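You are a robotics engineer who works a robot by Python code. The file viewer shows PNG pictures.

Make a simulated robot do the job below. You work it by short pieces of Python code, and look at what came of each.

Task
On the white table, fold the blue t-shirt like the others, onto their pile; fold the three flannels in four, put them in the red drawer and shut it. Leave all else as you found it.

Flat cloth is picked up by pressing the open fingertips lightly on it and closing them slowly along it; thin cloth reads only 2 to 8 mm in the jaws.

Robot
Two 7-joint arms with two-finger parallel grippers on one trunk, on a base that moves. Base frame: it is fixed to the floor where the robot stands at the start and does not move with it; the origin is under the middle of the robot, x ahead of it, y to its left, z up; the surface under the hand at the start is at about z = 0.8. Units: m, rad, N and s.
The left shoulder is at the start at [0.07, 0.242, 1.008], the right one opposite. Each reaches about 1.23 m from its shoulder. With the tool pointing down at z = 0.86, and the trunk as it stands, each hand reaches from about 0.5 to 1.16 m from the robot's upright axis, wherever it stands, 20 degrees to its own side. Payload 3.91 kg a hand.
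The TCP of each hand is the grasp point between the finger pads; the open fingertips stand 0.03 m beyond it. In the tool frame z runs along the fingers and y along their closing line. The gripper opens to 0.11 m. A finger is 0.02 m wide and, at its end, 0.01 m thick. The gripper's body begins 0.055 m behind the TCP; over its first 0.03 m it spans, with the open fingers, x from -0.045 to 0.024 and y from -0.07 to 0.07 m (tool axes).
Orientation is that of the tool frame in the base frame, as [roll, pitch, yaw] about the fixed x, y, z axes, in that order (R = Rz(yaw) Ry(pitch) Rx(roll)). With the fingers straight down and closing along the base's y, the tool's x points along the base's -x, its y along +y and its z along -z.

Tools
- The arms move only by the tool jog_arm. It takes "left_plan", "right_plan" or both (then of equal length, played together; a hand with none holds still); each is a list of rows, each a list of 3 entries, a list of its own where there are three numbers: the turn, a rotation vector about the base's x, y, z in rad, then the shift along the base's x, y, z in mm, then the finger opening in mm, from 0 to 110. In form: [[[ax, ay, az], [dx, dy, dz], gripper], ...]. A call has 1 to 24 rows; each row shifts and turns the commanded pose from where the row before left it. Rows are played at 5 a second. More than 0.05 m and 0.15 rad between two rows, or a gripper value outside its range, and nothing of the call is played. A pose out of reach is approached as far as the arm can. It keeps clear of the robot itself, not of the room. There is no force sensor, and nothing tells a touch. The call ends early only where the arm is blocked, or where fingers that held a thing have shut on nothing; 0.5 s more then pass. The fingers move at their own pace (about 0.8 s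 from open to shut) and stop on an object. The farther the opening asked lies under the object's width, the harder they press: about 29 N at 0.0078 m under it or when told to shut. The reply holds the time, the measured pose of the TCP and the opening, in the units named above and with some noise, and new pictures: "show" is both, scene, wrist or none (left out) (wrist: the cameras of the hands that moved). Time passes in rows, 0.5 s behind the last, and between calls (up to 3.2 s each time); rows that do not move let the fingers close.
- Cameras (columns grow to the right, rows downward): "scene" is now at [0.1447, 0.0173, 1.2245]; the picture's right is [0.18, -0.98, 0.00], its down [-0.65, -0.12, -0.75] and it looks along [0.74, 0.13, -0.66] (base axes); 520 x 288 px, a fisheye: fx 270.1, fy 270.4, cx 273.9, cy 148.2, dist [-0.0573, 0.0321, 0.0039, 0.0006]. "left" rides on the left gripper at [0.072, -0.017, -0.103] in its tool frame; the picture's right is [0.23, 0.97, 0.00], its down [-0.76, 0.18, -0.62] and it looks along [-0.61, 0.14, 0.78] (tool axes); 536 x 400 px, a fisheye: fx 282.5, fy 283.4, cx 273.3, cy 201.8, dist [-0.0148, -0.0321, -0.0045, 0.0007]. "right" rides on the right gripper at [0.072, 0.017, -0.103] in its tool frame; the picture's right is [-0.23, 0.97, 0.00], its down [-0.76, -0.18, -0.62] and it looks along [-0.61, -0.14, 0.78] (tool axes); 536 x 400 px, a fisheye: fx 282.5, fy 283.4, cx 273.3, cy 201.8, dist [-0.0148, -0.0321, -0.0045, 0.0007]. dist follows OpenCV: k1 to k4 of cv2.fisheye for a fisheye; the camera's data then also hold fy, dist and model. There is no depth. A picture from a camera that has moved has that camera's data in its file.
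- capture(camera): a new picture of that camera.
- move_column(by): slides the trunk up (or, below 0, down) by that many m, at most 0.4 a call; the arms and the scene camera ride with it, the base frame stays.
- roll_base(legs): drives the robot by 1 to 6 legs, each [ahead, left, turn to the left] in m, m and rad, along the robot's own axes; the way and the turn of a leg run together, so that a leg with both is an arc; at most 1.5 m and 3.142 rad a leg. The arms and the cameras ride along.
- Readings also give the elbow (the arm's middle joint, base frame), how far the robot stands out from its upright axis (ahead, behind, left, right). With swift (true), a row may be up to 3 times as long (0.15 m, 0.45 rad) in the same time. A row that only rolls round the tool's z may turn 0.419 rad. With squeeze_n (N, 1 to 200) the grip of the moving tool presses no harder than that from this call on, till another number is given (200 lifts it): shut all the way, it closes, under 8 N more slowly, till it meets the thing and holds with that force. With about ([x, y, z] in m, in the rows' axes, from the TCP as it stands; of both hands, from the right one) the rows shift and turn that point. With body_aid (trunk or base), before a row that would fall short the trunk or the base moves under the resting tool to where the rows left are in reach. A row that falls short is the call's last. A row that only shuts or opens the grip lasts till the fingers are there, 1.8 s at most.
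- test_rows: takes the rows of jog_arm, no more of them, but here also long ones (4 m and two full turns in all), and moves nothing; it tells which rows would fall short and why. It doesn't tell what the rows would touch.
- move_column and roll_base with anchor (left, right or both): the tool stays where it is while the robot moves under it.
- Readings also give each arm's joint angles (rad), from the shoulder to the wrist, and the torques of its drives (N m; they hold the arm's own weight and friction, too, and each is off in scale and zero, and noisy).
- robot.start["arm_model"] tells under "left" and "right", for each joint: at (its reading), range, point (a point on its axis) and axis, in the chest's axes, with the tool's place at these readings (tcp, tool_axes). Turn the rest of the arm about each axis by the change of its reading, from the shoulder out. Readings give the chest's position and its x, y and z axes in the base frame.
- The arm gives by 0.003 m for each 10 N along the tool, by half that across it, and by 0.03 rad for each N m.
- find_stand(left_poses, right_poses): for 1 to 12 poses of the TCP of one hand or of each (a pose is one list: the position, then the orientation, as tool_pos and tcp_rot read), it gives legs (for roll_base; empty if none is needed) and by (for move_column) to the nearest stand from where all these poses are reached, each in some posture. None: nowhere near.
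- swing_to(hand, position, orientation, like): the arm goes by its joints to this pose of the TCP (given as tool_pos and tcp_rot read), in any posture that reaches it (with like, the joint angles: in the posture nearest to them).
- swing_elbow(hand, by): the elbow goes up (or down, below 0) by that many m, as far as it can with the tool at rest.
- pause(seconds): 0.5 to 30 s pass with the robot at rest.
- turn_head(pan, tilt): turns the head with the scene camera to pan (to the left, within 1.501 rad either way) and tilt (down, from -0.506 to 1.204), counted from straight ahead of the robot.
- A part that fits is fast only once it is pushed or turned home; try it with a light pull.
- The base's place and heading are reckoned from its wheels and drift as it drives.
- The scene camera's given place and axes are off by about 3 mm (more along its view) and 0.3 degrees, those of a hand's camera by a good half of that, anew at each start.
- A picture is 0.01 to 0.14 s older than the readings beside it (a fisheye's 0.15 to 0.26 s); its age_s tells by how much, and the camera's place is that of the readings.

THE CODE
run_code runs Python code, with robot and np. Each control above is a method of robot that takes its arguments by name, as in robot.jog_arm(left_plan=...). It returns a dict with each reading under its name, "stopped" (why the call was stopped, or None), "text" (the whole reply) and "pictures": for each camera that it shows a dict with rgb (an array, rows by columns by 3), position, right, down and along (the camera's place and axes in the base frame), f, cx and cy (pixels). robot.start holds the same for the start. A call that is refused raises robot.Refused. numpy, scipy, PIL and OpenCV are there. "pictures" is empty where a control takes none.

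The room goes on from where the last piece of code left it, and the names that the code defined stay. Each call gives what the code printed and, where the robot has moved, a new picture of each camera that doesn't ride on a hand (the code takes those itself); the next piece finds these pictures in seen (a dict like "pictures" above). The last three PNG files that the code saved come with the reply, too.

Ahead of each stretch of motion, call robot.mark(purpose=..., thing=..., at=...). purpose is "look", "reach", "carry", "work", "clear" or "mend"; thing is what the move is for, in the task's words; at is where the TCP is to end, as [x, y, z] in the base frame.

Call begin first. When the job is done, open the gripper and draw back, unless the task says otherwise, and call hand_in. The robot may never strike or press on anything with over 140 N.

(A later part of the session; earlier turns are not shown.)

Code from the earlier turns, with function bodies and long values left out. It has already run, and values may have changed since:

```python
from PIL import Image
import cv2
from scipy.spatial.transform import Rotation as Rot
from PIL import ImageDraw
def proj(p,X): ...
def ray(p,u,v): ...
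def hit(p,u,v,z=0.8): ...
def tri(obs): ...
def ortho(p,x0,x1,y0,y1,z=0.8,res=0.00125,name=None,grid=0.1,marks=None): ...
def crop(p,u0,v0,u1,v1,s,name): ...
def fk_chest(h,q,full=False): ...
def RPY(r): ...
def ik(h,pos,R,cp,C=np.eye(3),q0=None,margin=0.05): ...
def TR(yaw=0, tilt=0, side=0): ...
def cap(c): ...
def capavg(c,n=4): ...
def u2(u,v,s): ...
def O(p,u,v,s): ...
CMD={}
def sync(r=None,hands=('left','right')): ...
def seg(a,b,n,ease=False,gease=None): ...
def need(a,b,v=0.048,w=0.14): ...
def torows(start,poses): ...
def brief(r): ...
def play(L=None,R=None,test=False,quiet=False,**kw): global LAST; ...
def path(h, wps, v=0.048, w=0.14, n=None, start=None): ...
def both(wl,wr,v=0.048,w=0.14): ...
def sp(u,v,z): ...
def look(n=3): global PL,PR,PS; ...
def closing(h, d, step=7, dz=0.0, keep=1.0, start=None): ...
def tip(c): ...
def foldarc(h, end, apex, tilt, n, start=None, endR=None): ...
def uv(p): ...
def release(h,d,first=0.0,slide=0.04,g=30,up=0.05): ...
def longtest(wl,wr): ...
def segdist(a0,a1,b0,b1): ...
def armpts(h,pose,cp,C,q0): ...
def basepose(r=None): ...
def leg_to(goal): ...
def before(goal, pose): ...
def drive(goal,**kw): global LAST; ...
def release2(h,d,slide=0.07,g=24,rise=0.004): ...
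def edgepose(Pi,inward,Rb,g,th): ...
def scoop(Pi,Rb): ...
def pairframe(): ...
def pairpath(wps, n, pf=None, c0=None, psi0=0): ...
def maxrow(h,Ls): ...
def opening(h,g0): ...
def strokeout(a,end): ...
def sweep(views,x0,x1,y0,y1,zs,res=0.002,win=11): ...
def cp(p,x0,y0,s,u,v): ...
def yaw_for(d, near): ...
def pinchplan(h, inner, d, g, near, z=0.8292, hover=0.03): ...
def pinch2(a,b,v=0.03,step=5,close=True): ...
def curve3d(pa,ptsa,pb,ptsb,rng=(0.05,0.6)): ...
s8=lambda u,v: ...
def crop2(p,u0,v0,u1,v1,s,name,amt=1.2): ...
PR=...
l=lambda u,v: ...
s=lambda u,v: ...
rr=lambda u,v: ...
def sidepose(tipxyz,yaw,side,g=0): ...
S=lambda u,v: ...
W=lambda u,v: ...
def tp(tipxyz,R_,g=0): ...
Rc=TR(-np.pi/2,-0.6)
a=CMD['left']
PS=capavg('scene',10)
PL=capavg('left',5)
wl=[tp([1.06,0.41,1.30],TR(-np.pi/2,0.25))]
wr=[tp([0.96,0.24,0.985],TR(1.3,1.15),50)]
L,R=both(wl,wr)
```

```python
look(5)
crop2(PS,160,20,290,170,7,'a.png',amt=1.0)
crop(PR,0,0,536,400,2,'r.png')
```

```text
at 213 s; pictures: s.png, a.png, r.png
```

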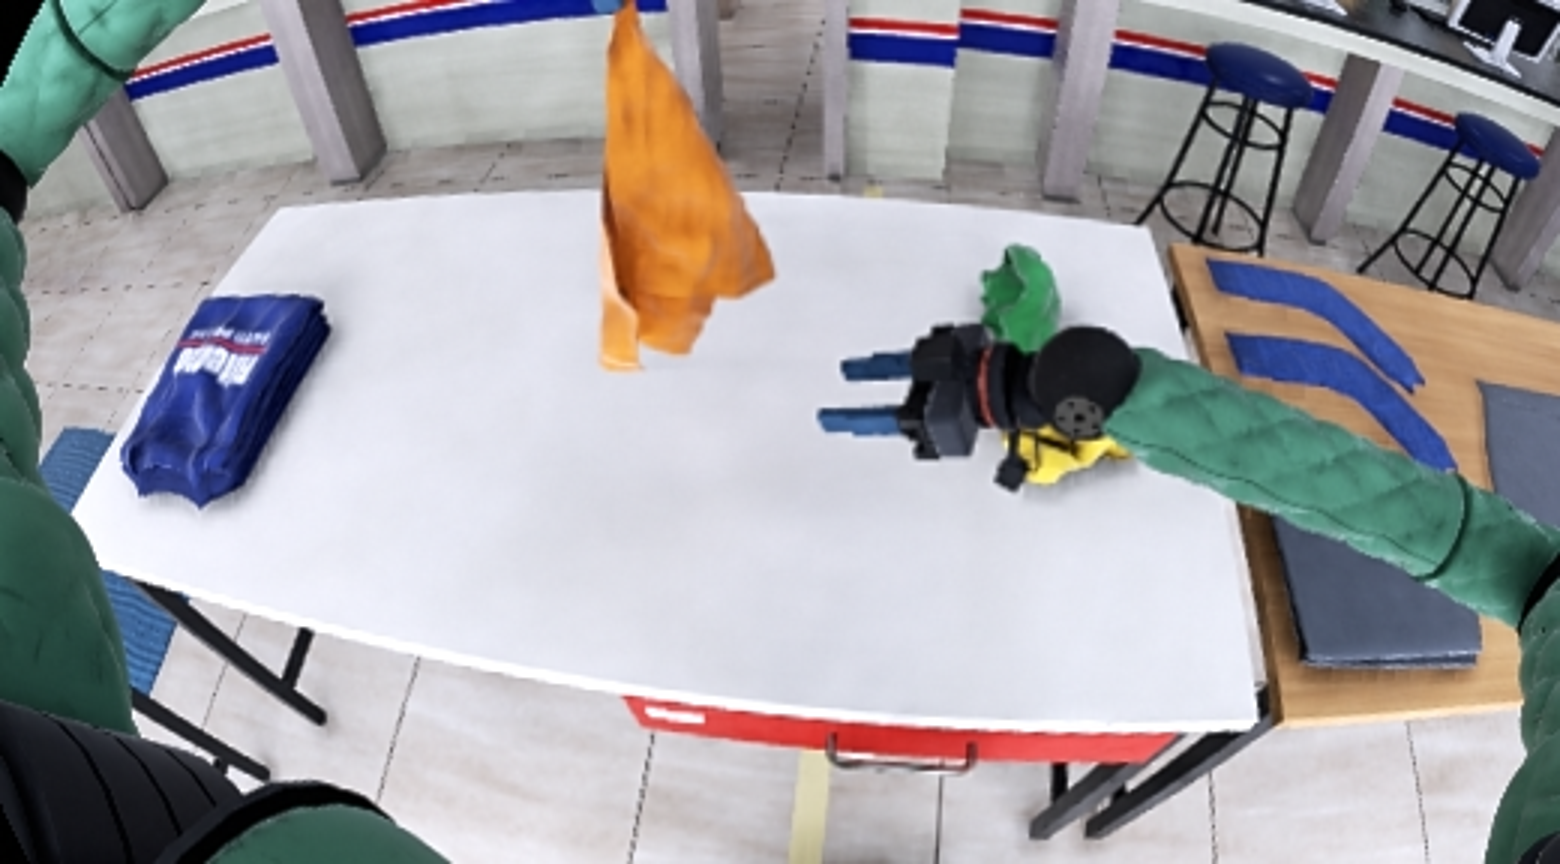

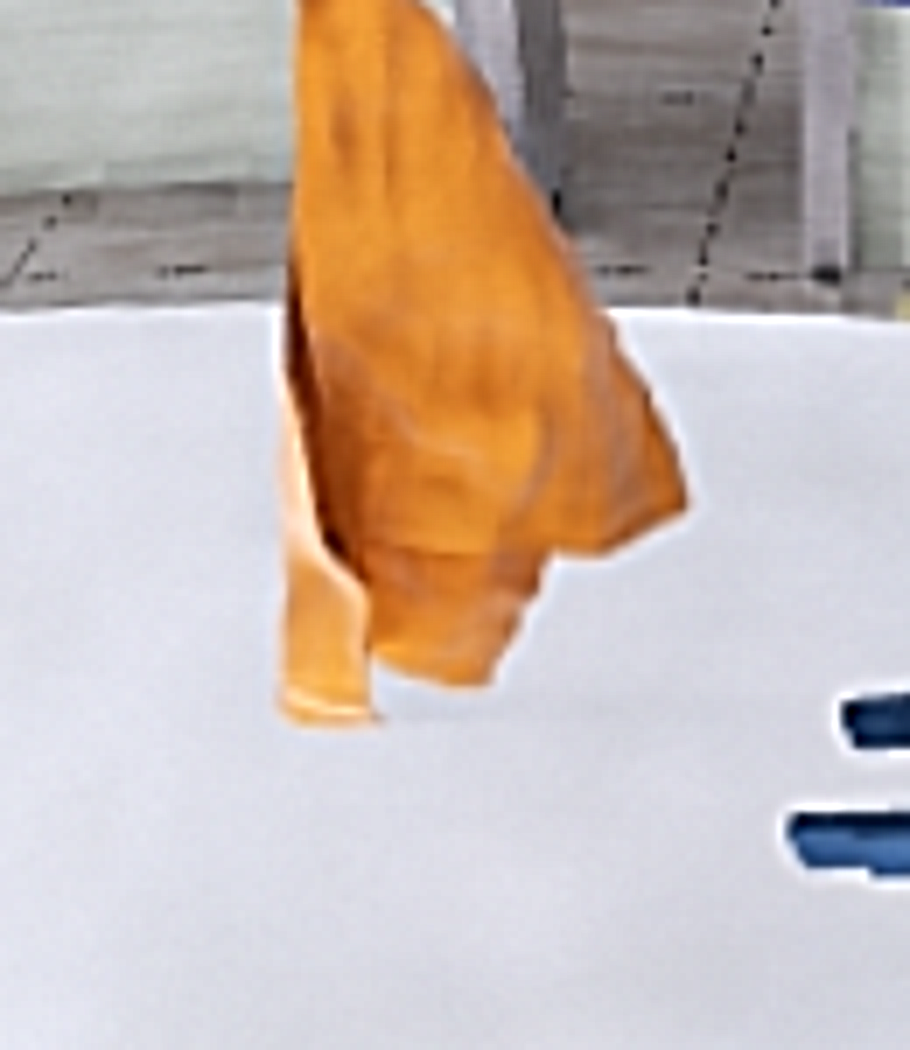

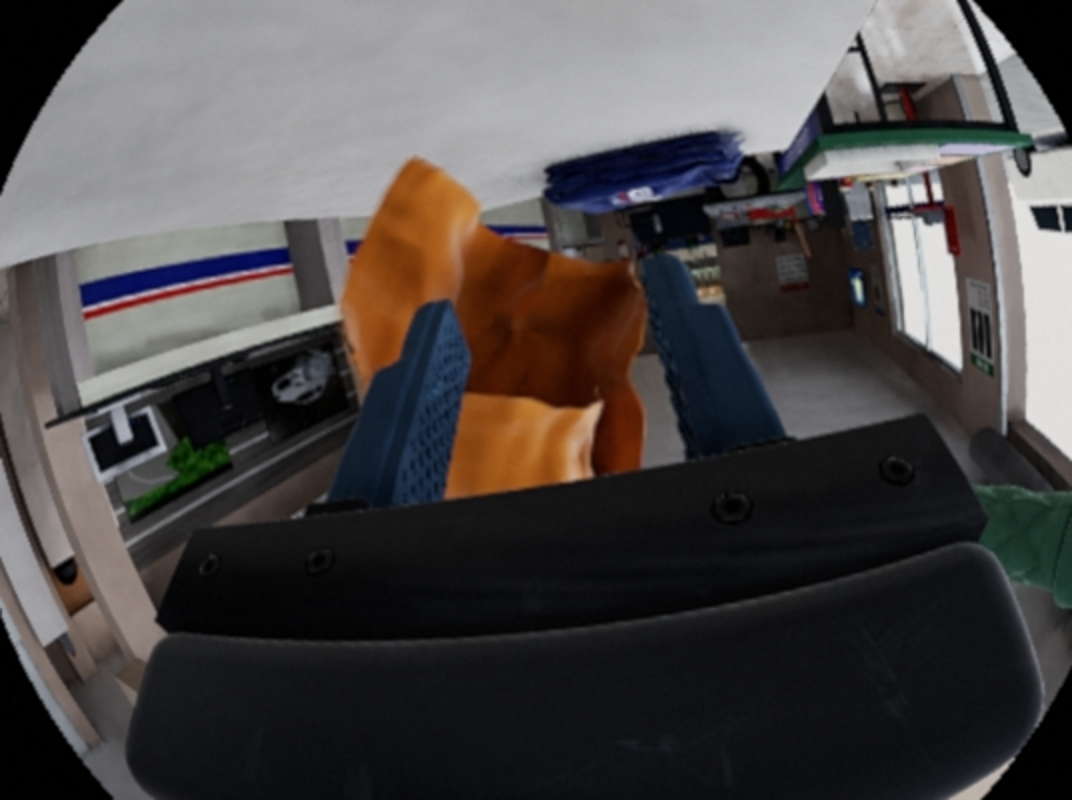

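```python
PR=capavg('right',8);PS=capavg('scene',10)
I=PR['rgb'].astype(float); PRb=dict(PR); PRb['rgb']=np.clip(255*(I/255)**0.7,0,255).astype(np.uint8)
crop2(PRb,260,100,360,250,7,'b.png')
crop2(PS,190,80,240,130,18,'a.png',amt=1.0)
S=lambda u,v:cp(PS,160,20,7,u,v); W=lambda u,v:O(PR,u,v,2)
for nm,a,b in [('B',S(383,720),W(640,270)),('low',S(490,685),W(415,158)),('C',S(325,540),W(603,400))]:
    X,e=tri([a,b]); print(nm,X.round(3),e)
```

```text
B [0.973 0.41  0.988] [array([-0.5,  2.2]), array([-3.4,  4. ])]
low [1.094 0.402 0.887] [array([-0.4,  1.3]), array([-2.2,  2.8])]
C [1.009 0.427 1.059] [array([ 0.3, -0.7]), array([ 1. , -1.3])]
at 213 s; pictures: b.png, a.png
```

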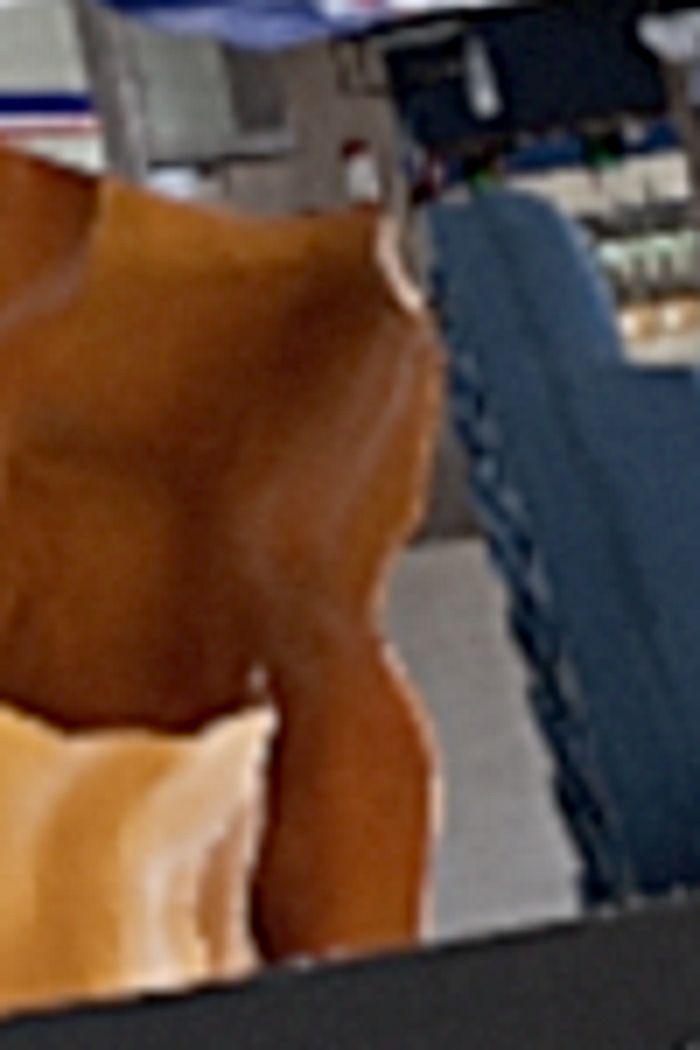

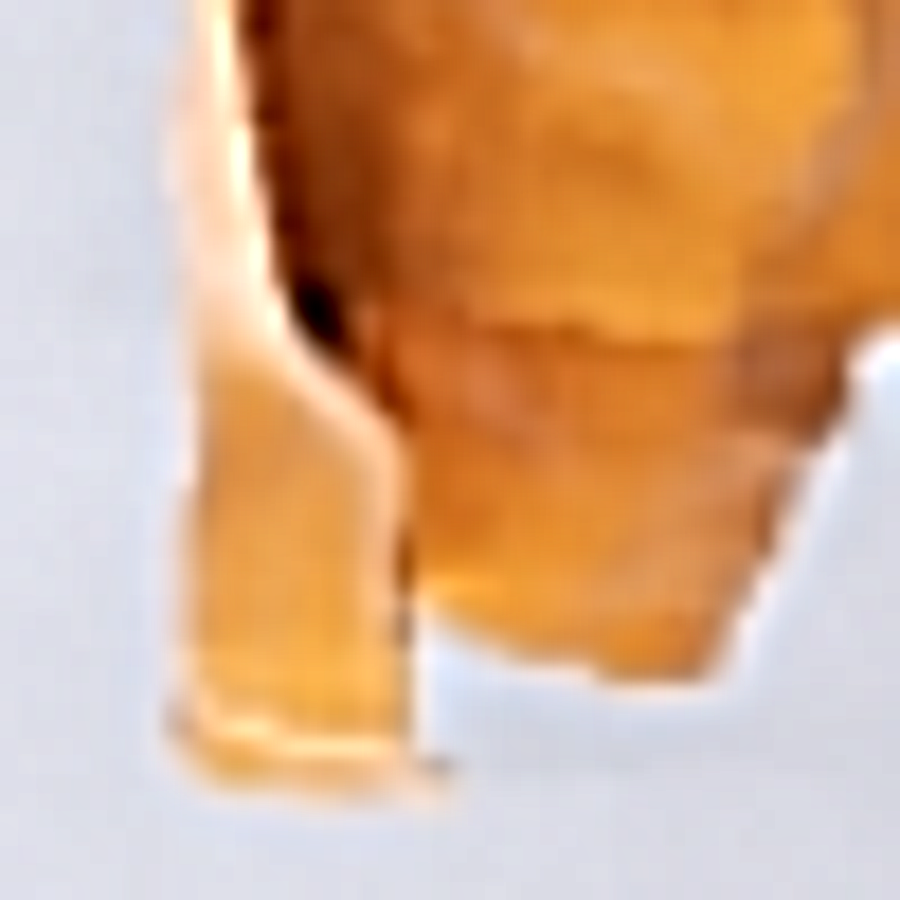

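```python
S=lambda u,v:cp(PS,190,80,18,u,v); W=lambda u,v:cp(PR,260,100,7,u,v)
print(tri([S(455,790),W(385,210)]))
ptsS=[S(*q)[1:] for q in [(455,790),(410,740),(400,600),(405,460),(340,390),(275,310),(245,150),(225,0)]]
ptsW=[W(*q)[1:] for q in [(385,210),(385,255),(425,320),(440,380),(420,500),(385,630),(435,760),(432,850),(425,930)]]
E=curve3d(PR,ptsW,PS,ptsS,rng=(0.15,0.45))
ptsS2=[S(*q)[1:] for q in [(455,790),(330,795),(210,780),(170,720),(180,650)]]
ptsW2=[W(*q)[1:] for q in [(385,210),(300,215),(220,208),(100,180)]]
E2=curve3d(PR,ptsW2,PS,ptsS2,rng=(0.15,0.45))
print(PR['position'])
```

```text
(array([0.97755997, 0.41063245, 0.98043784]), [array([-0.4,  1.9]), array([-3. ,  3.5])])
[0.974 0.412 0.977] 3.84
[0.975 0.409 0.984] 1.79
[0.969 0.406 0.995] 0.41
[0.97  0.409 1.006] 0.02
[0.977 0.41  1.025] 0.03
[0.986 0.408 1.045] 0.04
[0.984 0.418 1.071] 0.02
[0.989 0.423 1.09 ] 0.03
[0.993 0.424 1.105] 0.02
[0.983 0.452 0.978] 1.34
[1.001 0.462 0.976] 0.02
[1.018 0.467 0.971] 0.02
[1.043 0.472 0.961] 2.79
[0.904  0.0972 0.9728]
at 213 s; pictures: none, as the robot has not moved
```

```python
Rg=TR(1.27,1.42); ax=Rg[:,2]; print(ax)
T=np.array([0.980,0.435,0.990])
R=path('right',[tp(T-ax*0.09,Rg,38),tp(T,Rg,38)],v=0.035)
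print(len(R),maxrow('right',R)); play(R=R,test=True)
robot.mark(purpose='reach',thing='orange flannel',at=R[-1][0].tolist())
r=play(R=R)
look(2)
PRb=dict(PR); PRb['rgb']=np.clip(255*(PR['rgb']/255)**0.7,0,255).astype(np.uint8)
crop(PRb,0,0,536,400,2,'r.png'); crop2(PS,160,40,300,170,7,'a.png',amt=1.0)
```

```text
[ 0.29291861  0.94426214 -0.15022547]
7 (np.float64(30.8), np.float64(0.076))
every row is in reach
left [1.0599, 0.4177, 1.3276] err mm [-0.1  0.3 -1.5] rad [-0.003 -0.    -0.004] grip 0.002 q [1.778, 0.963, -1.414, 1.951, 1.925, -1.604, -0.496] tau [36.54, -4.01, 18.13, -1.98, 0.84, -0.07, 0.12] elb [0.782, 0.864, 1.383]
right [0.9712, 0.4062, 0.9952] err mm [-0.  -0.5  0.7] rad [-0.005  0.001  0.002] grip 0.0378 q [0.675, 0.426, -1.164, 2.023, 0.791, -0.422, 0.016] tau [39.07, -0.06, 12.94, 13.0, 0.3, 0.71, -0.19] elb [0.742, -0.235, 0.921]
t 215.8 stopped None chest [0.3704, 0.2155, 1.3068]
at 216 s; pictures: scene, s.png, r.png, a.png
```

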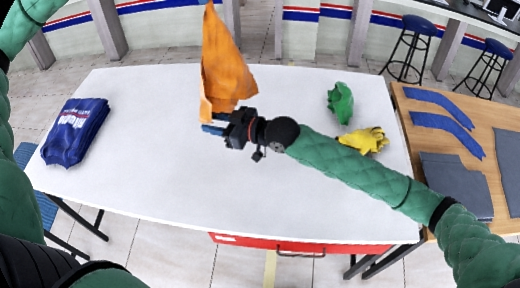

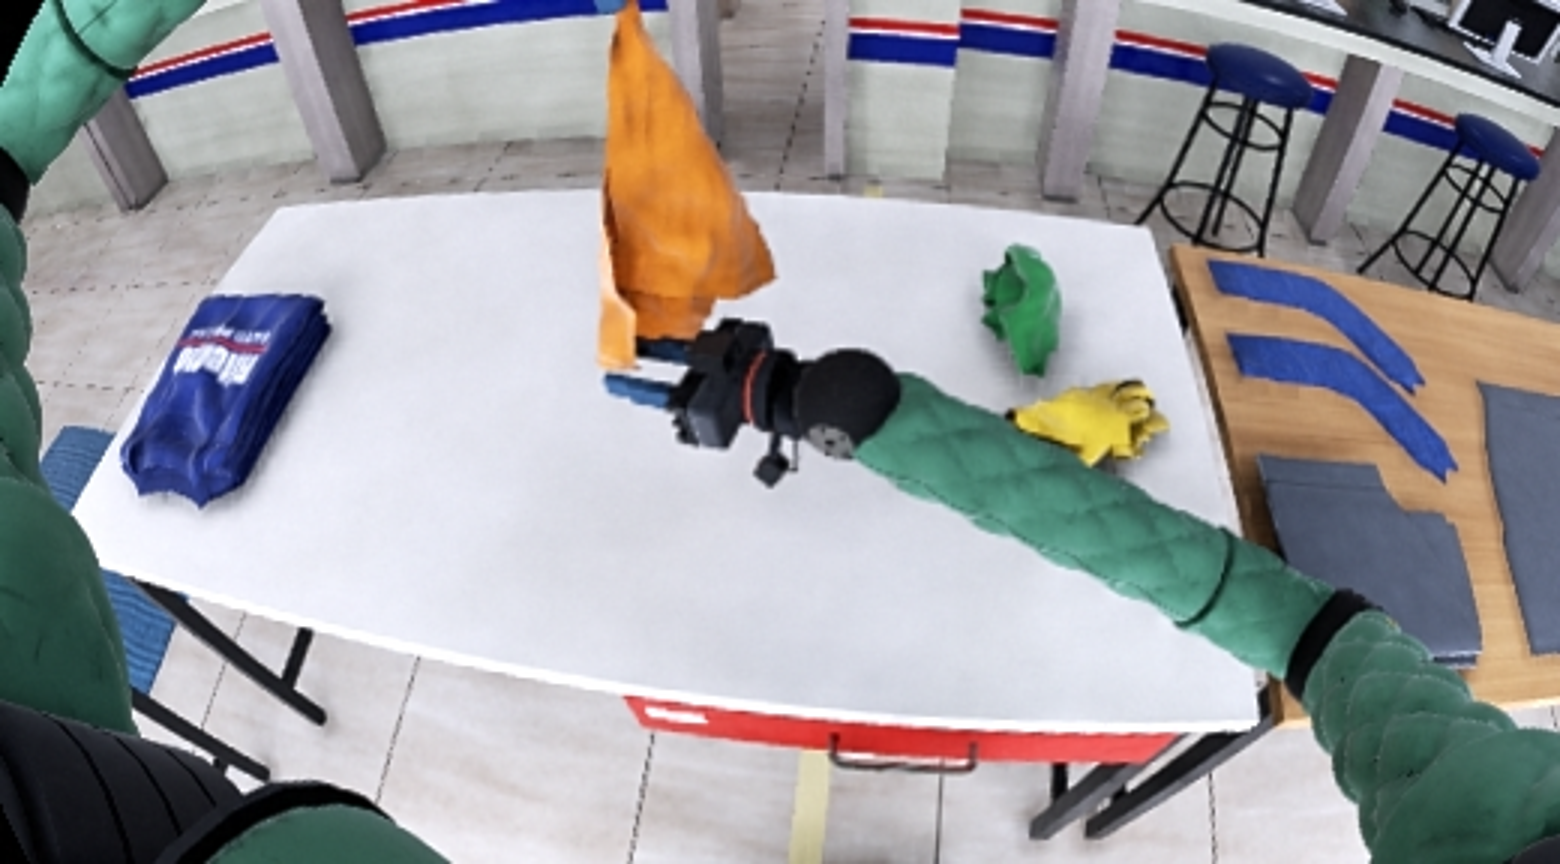

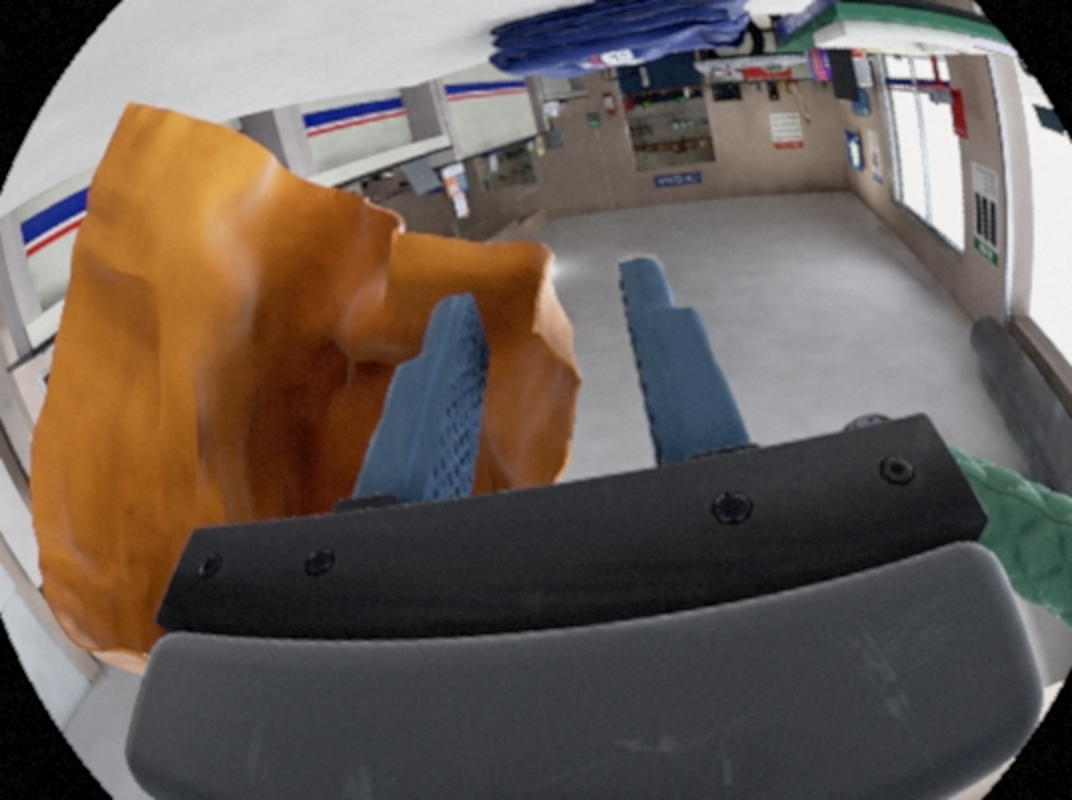

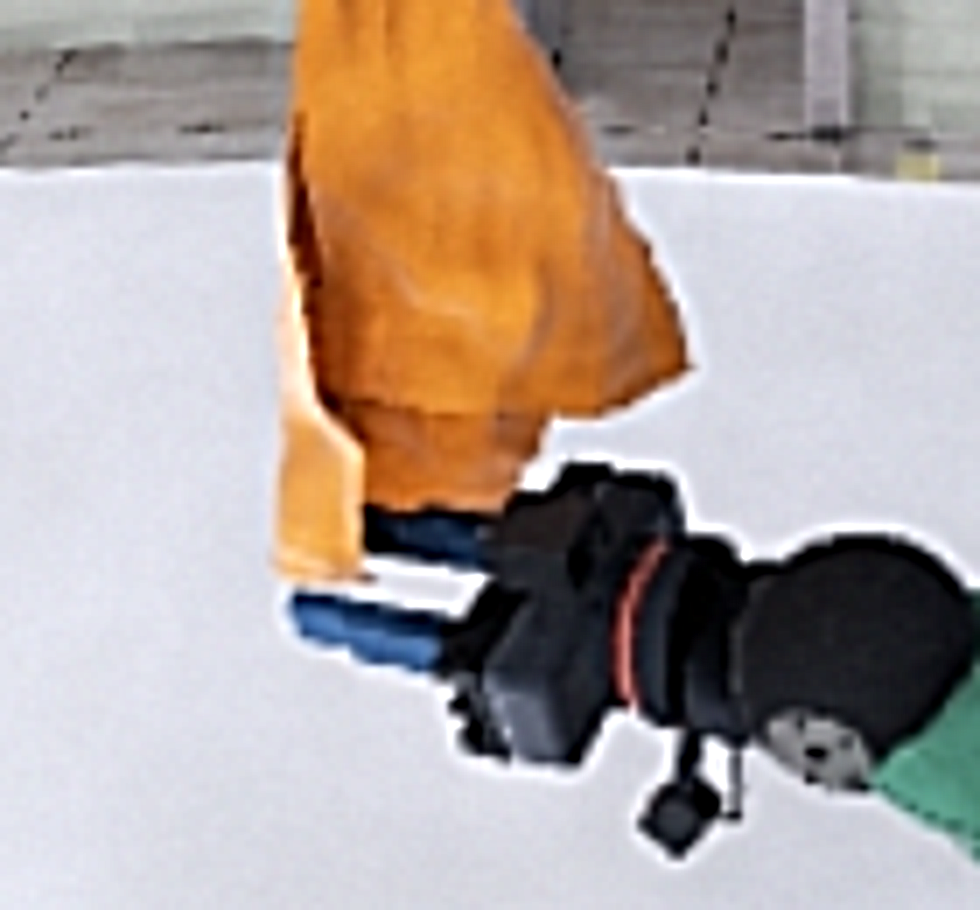

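```python
a=CMD['right']
r=play(R=[[a[0],a[1],0]])
print(r['right_gripper_width'])
def spread(cl,cr,Rl,Rr,n,bulge=-0.02):
    # fingertips: centre moves straight, the line between them swings round at bounded length
    a,b=CMD['left'],CMD['right']; pa,pb=tip(a),tip(b); c0=(pa+pb)/2; v0=pa-pb
    cl=np.array(cl,float);cr=np.array(cr,float); c1=(cl+cr)/2; v1=cl-cr
    l0,l1=np.linalg.norm(v0),np.linalg.norm(v1); u0,u1=v0/l0,v1/l1
    axv=np.cross(u0,u1); ang=np.arctan2(np.linalg.norm(axv),u0@u1); axv=axv/max(1e-9,np.linalg.norm(axv))
    rl=Rot.from_matrix(Rl@a[1].T).as_rotvec(); rr=Rot.from_matrix(Rr@b[1].T).as_rotvec(); L=[];R=[]
    for i in range(1,n+1):
        s=i/n; s=0.7*s+0.3*(3*s*s-2*s**3)
        u=Rot.from_rotvec(axv*ang*s).apply(u0); l=l0+(l1-l0)*s+bulge*np.sin(np.pi*s); c=c0+(c1-c0)*s
        L.append(tp(c+u*l/2,Rot.from_rotvec(rl*s).as_matrix()@a[1],0)); R.append(tp(c-u*l/2,Rot.from_rotvec(rr*s).as_matrix()@b[1],0))
    return L,R
if r['right_gripper_width']>0.001:
    L,R=spread([0.93,0.525,1.13],[0.92,0.215,1.13],TR(-np.pi/2-0.035,0.3),TR(np.pi/2-0.035,0.3),14)
    print(maxrow('left',L),maxrow('right',R)); t=play(L=L,R=R,test=True)
    if 'every row' in t['text']:
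        robot.mark(purpose='work',thing='orange flannel',at=R[-1][0].tolist())
        r=play(L=L,R=R)
```

```text
left [1.0598, 0.4173, 1.3277] err mm [-0.2 -0.1 -1.4] rad [-0.003 -0.    -0.004] grip 0.002 q [1.78, 0.963, -1.414, 1.951, 1.925, -1.604, -0.496] tau [35.97, -3.62, 18.5, -2.37, 0.68, 0.02, 0.08] elb [0.782, 0.864, 1.383]
right [0.9712, 0.4063, 0.9947] err mm [-0.  -0.4  0.2] rad [0.003 0.002 0.002] grip 0.002 q [0.674, 0.424, -1.164, 2.021, 0.792, -0.412, 0.014] tau [39.92, 0.02, 12.23, 13.0, 0.25, 0.91, -0.1] elb [0.741, -0.235, 0.921]
t 217.1 stopped None chest [0.3704, 0.2153, 1.3068]
0.002
(np.float64(21.3), np.float64(0.005)) (np.float64(23.1), np.float64(0.094))
every row is in reach
left [0.9299, 0.5334, 1.1572] err mm [-0.4 -0.5 -1.5] rad [ 0.     0.003 -0.003] grip 0.002 q [1.574, 1.367, -1.491, 2.278, 1.806, -1.396, -0.672] tau [22.73, 1.56, 16.9, 0.21, 0.8, -0.15, 0.08] elb [0.601, 0.969, 1.311]
right [0.9197, 0.2054, 1.1589] err mm [ 0.  -0.7  0.2] rad [0.    0.002 0.   ] grip 0.0018 q [1.377, 0.634, -1.281, 2.243, 1.545, -1.501, 0.012] tau [46.53, 2.27, 15.55, 2.06, 0.14, 0.07, -0.32] elb [0.861, -0.339, 1.231]
t 220.6 stopped None chest [0.3693, 0.2155, 1.3074]
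at 221 s; pictures: scene
```

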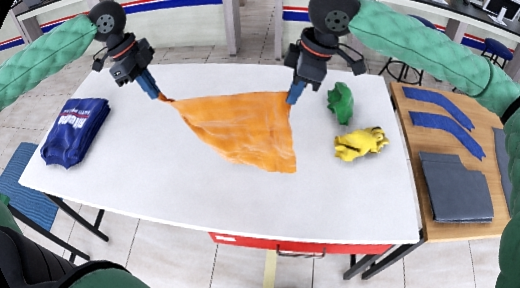

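```python
look(4)
crop2(PS,130,30,330,190,5,'a.png',amt=1.0)
crop(PL,0,0,536,400,2,'l.png');crop(PR,0,0,536,400,2,'r.png')
```

```text
at 221 s; pictures: a.png, l.png, r.png
```

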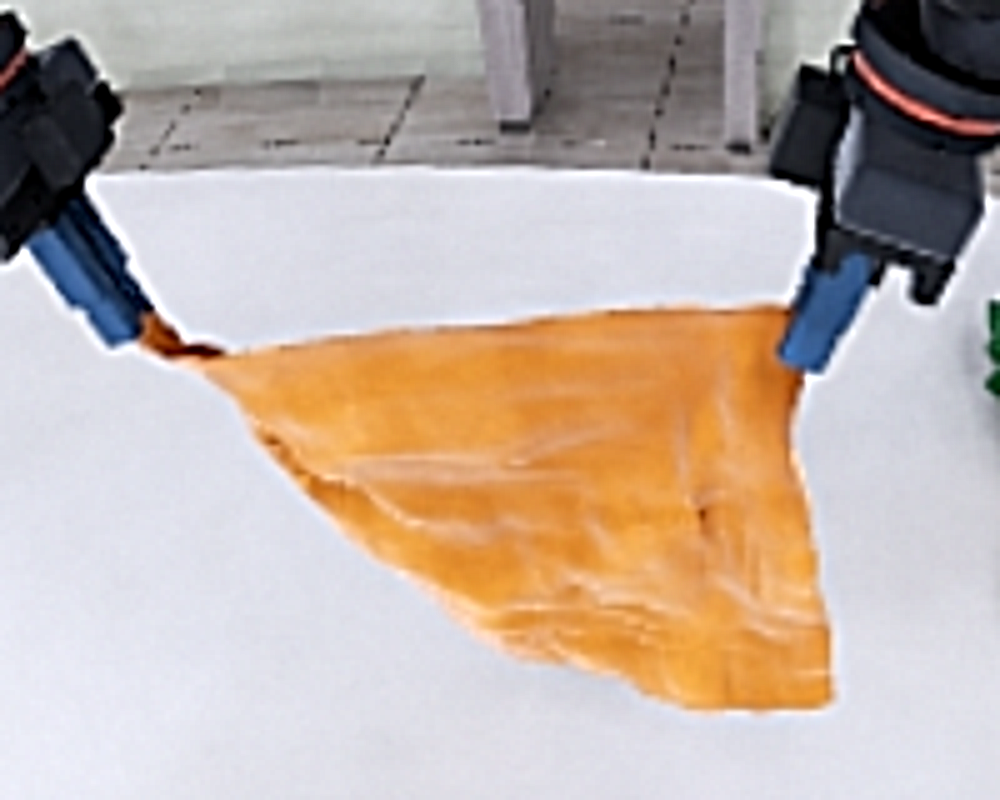

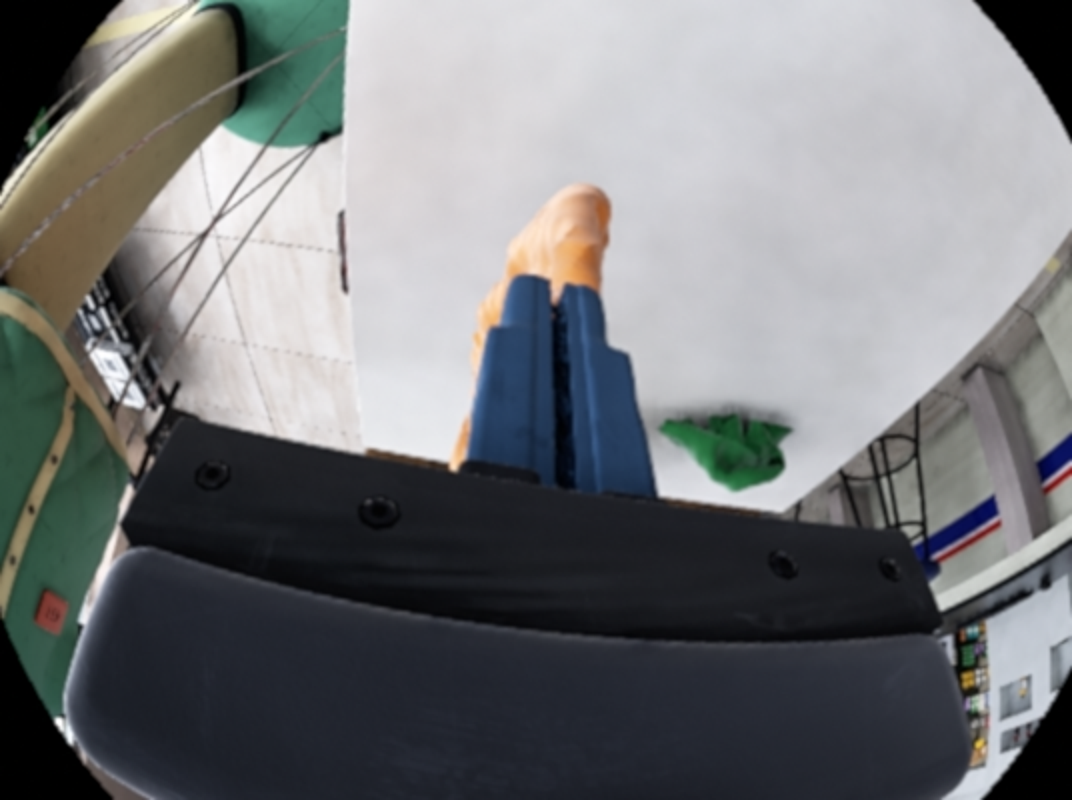

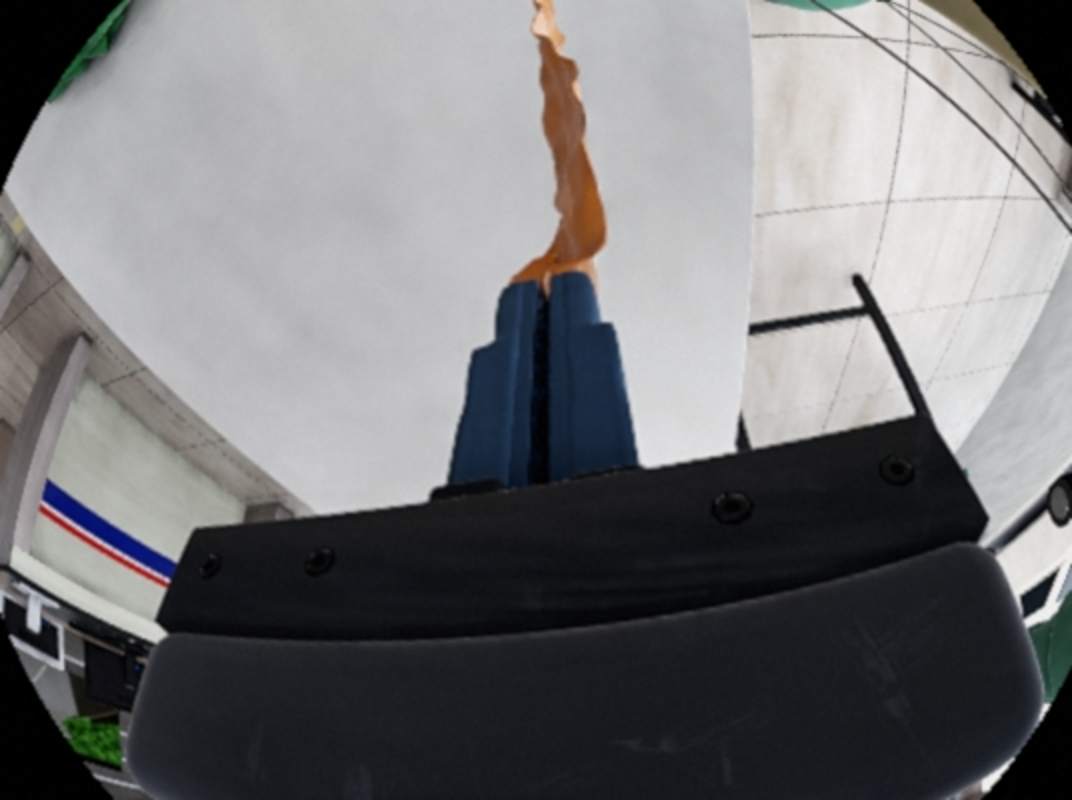

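```python
def vortho(p,xplane,y0,y1,z0,z1,res=0.0005,name='o.png',grid=0.05):
    ys=np.arange(y1,y0,-res); zs=np.arange(z1,z0,-res)
    X=np.stack(np.broadcast_arrays(xplane,ys[None,:],zs[:,None]),-1).astype(float)
    uv=proj(p,X).astype(np.float32); im=cv2.remap(p['rgb'],uv[...,0],uv[...,1],cv2.INTER_CUBIC)
    I=Image.fromarray(im); D=ImageDraw.Draw(I,'RGBA')
    for z in np.arange(np.ceil(z0/grid)*grid,z1,grid):
        r=(z1-z)/res; D.line([(0,r),(I.width,r)],fill=(255,0,255,70)); D.text((2,r),'%.2f'%z,fill=(255,0,0,255))
    for y in np.arange(np.ceil(y0/grid)*grid,y1,grid):
        c=(y1-y)/res; D.line([(c,0),(c,I.height)],fill=(255,0,255,70)); D.text((c+2,2),'%.2f'%y,fill=(255,0,0,255))
    I.save(name)
PS=capavg('scene',12)
vortho(PS,0.925,0.15,0.62,0.78,1.22)
crop2(PS,145,80,205,135,16,'a.png',amt=1.0)
crop2(PL,215,80,335,200,8,'b.png')
```

```text
at 221 s; pictures: o.png, a.png, b.png
```

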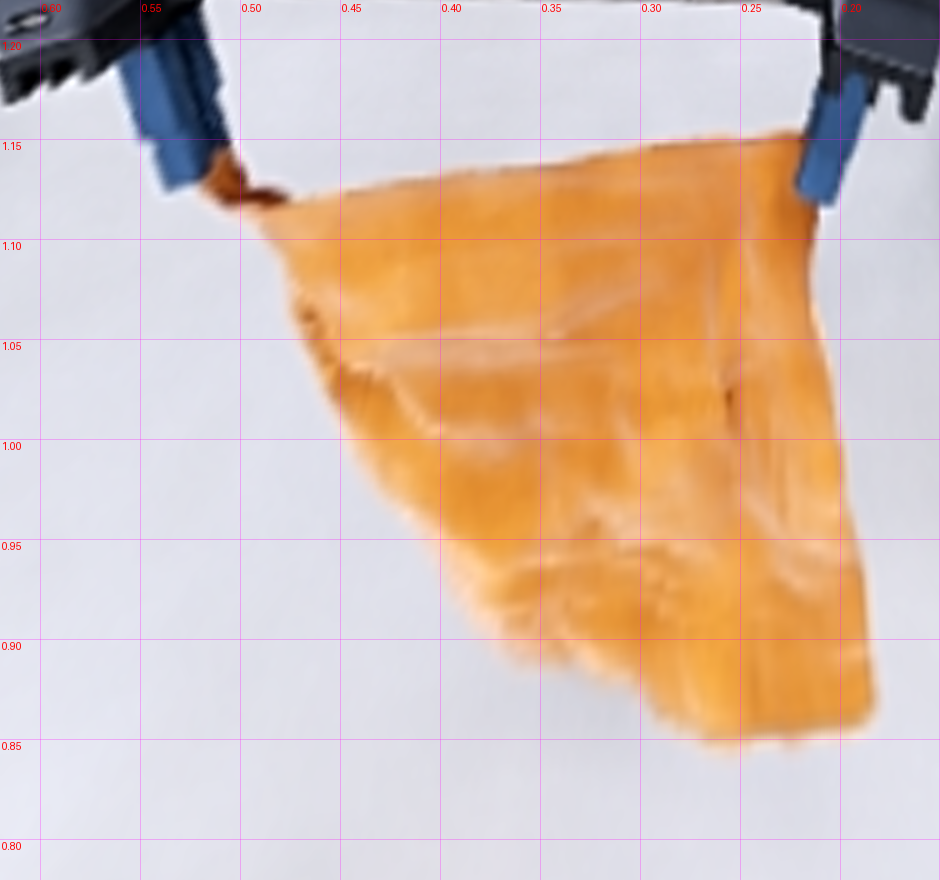

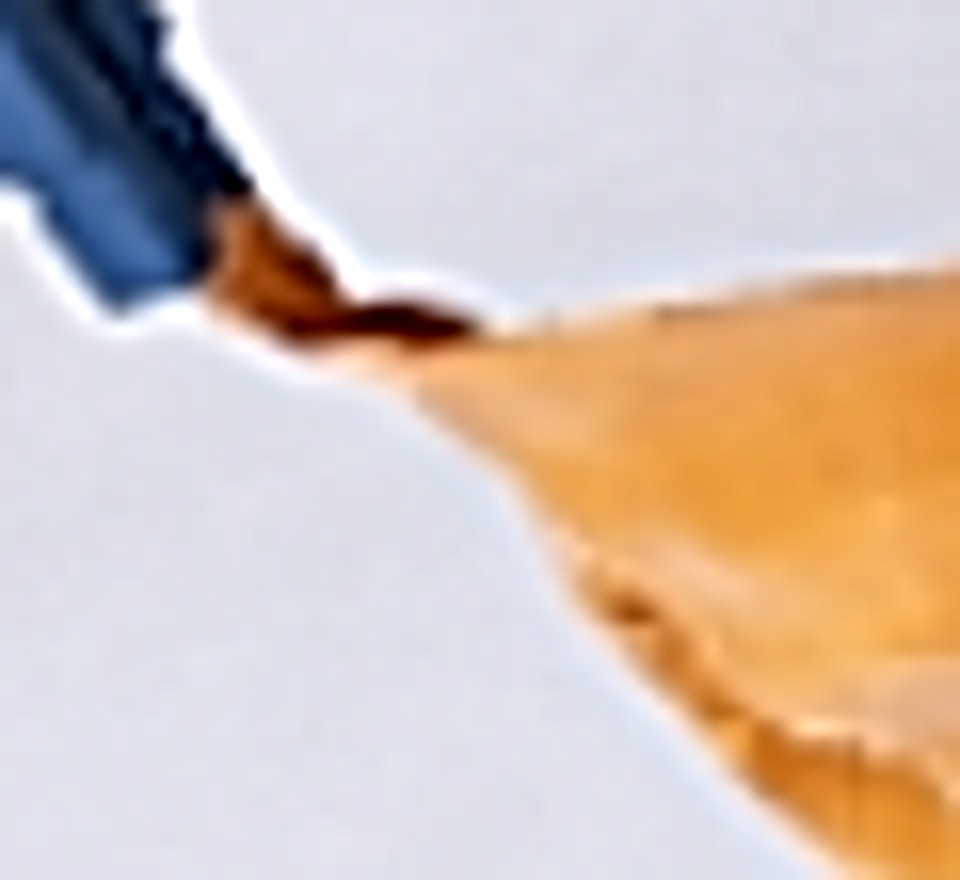

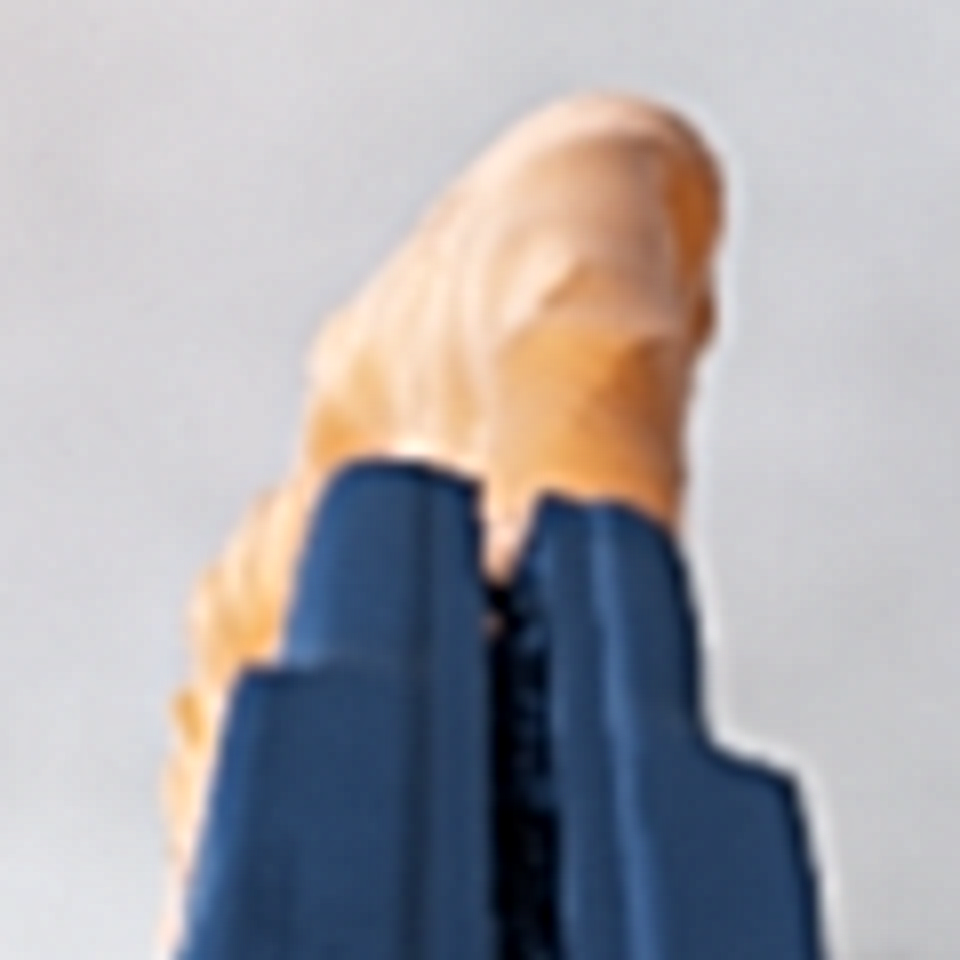

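```python
a=CMD['left']; ax=a[1][:,2]; L=[]
n=8; ang=2.9
for i in range(1,n+1):
    s=i/n; L.append([a[0]+np.array([0,-0.010,0.004])*s,Rot.from_rotvec(-ax*ang*s).as_matrix()@a[1],0])
L0=[[a[0],l[1],0] for l in L]
t=play(L=L0,test=True)
n=20; L=[]
for i in range(1,n+1):
    s=i/n; L.append([a[0]+np.array([0,-0.010,0.004])*s,Rot.from_rotvec(-ax*ang*s).as_matrix()@a[1],0])
print(maxrow('left',L))
b=CMD['right']
robot.mark(purpose='mend',thing='orange flannel',at=L[-1][0].tolist())
L1=[[a[0]+np.array([0,-0.010,0.004]),a[1],0]]+[[a[0]+np.array([0,-0.010,0.004]),l[1],0] for l in L0]
r=play(L=L1)
look(3)
vortho(PS,0.925,0.15,0.62,0.78,1.22)
crop2(PS,145,80,205,135,16,'a.png',amt=1.0)
crop(PL,0,0,536,400,2,'l.png')
```

```text
every row is in reach
(np.float64(0.5), np.float64(0.145))
left [0.9301, 0.5241, 1.1617] err mm [-0.2  0.2 -1. ] rad [-0.002 -0.    -0.006] grip 0.0018 q [1.658, 1.353, -1.569, 2.283, 1.819, -1.381, 2.241] tau [22.45, -0.24, 17.17, -0.08, 0.84, 0.18, 0.12] elb [0.608, 0.967, 1.32]
right [0.9203, 0.2058, 1.1593] err mm [ 0.6 -0.3  0.6] rad [0.002 0.001 0.   ] grip 0.0018 q [1.381, 0.632, -1.279, 2.243, 1.548, -1.503, 0.014] tau [46.17, 1.29, 16.61, 3.22, 0.21, -0.05, -0.25] elb [0.861, -0.338, 1.23]
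t 223.6 stopped None chest [0.3696, 0.2153, 1.3056]
at 224 s; pictures: scene, o.png, a.png, l.png
```

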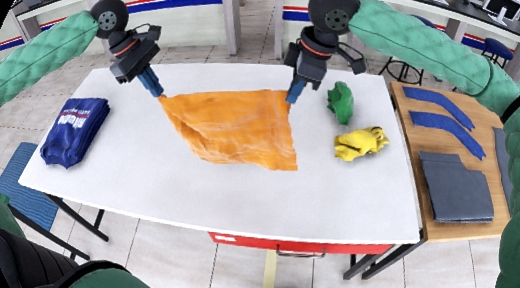

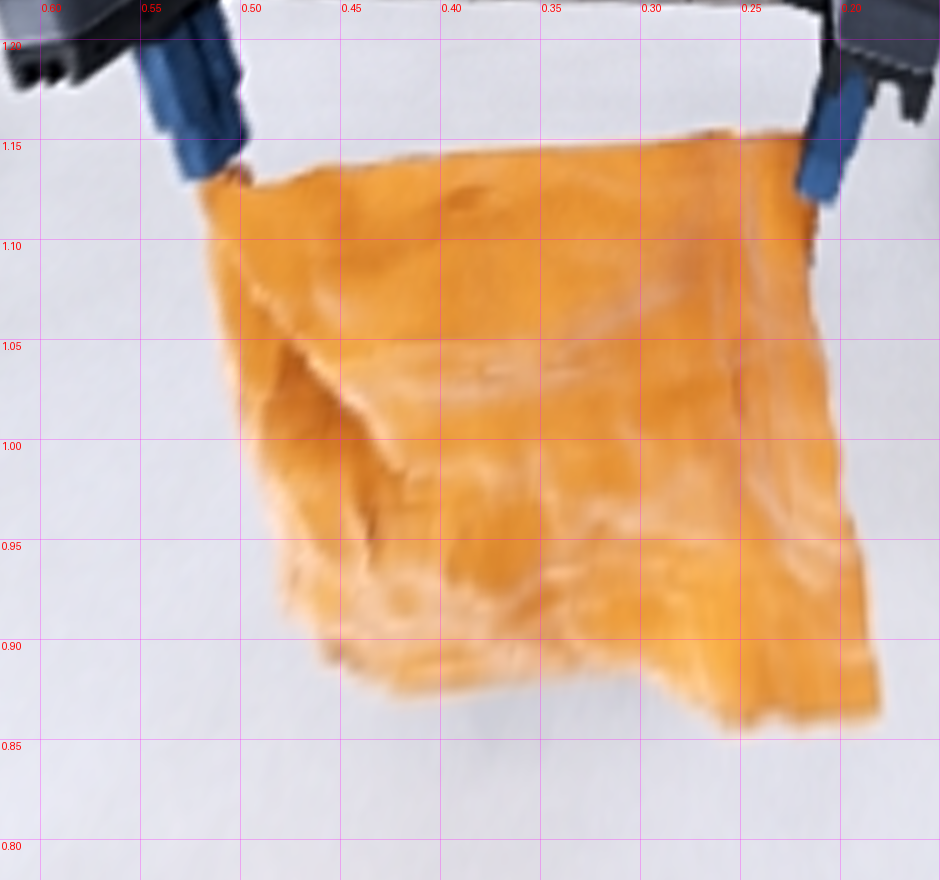

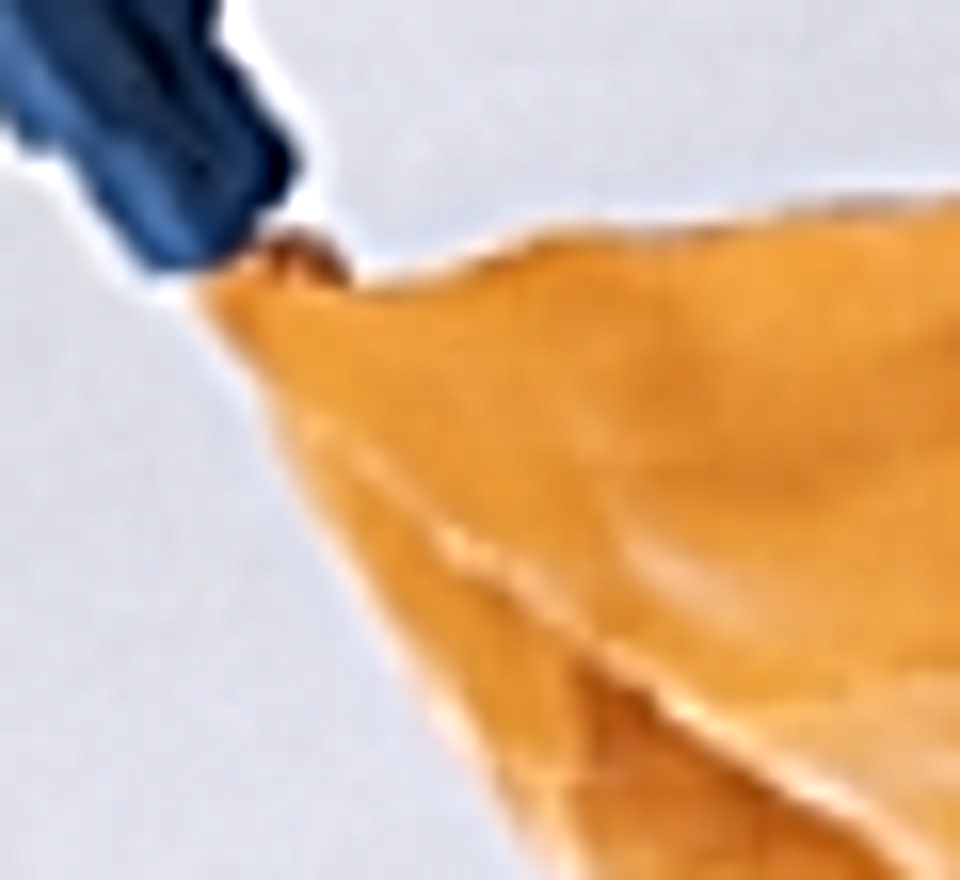

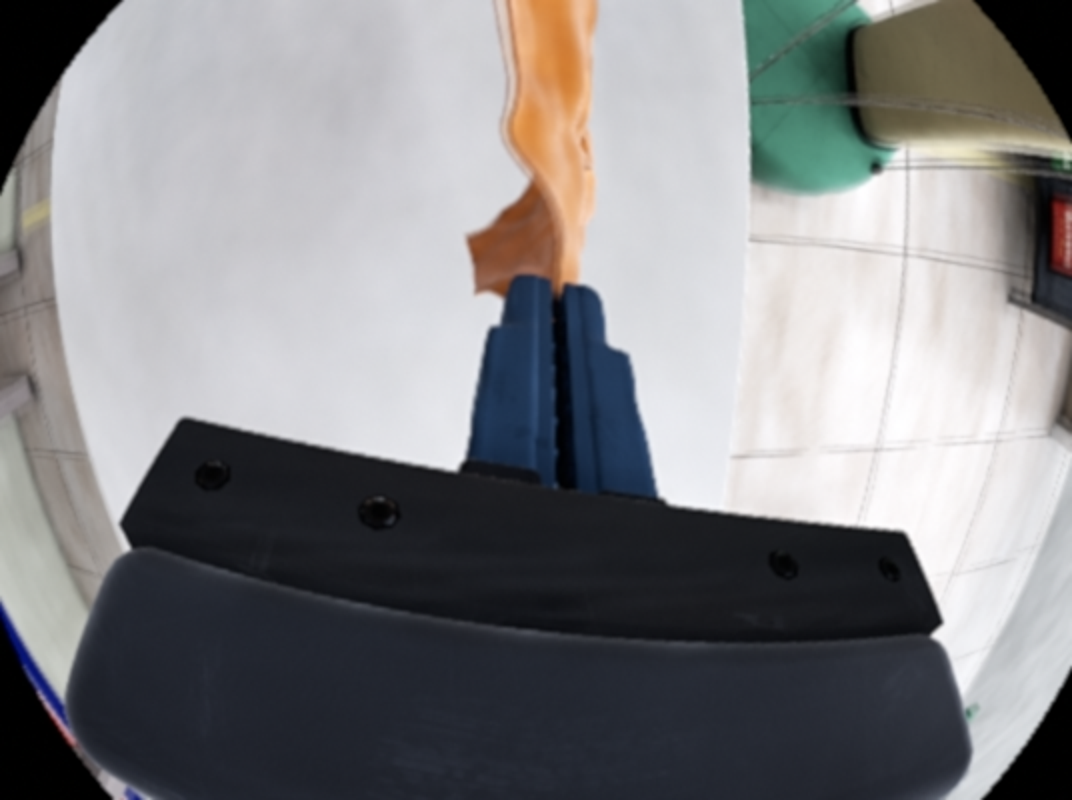

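```python
a=CMD['left']; ax=a[1][:,2]
L=seg(a,[a[0]+np.array([0,0.020,0.012]),Rot.from_rotvec(-ax*0.42).as_matrix()@a[1],0],4)
play(L=L,test=True)
robot.mark(purpose='work',thing='orange flannel',at=L[-1][0].tolist())
r=play(L=L)
```

```text
every row is in reach
left [0.9306, 0.5435, 1.1732] err mm [ 0.3 -0.4 -1.5] rad [-0.003  0.006  0.002] grip 0.0018 q [1.707, 1.381, -1.597, 2.265, 1.848, -1.403, 2.628] tau [21.25, -1.46, 16.13, -0.7, 0.66, -0.32, 0.06] elb [0.593, 0.972, 1.324]
right [0.9201, 0.2062, 1.1593] err mm [0.4 0.1 0.6] rad [ 0.002  0.    -0.   ] grip 0.0018 q [1.381, 0.632, -1.279, 2.241, 1.548, -1.501, 0.014] tau [46.85, 3.05, 16.24, 1.78, 0.37, -0.3, -0.34] elb [0.861, -0.338, 1.23]
t 225.8 stopped None chest [0.3692, 0.2157, 1.3055]
at 226 s; pictures: scene
```

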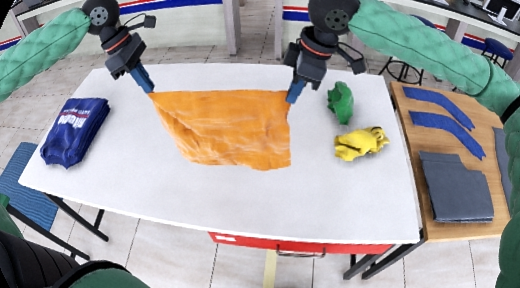

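```python
look(4)
vortho(PS,0.925,0.15,0.62,0.78,1.22)
crop(PL,0,0,536,400,2,'l.png');crop(PR,0,0,536,400,2,'r.png')
```

```text
at 228 s; pictures: o.png, l.png, r.png
```

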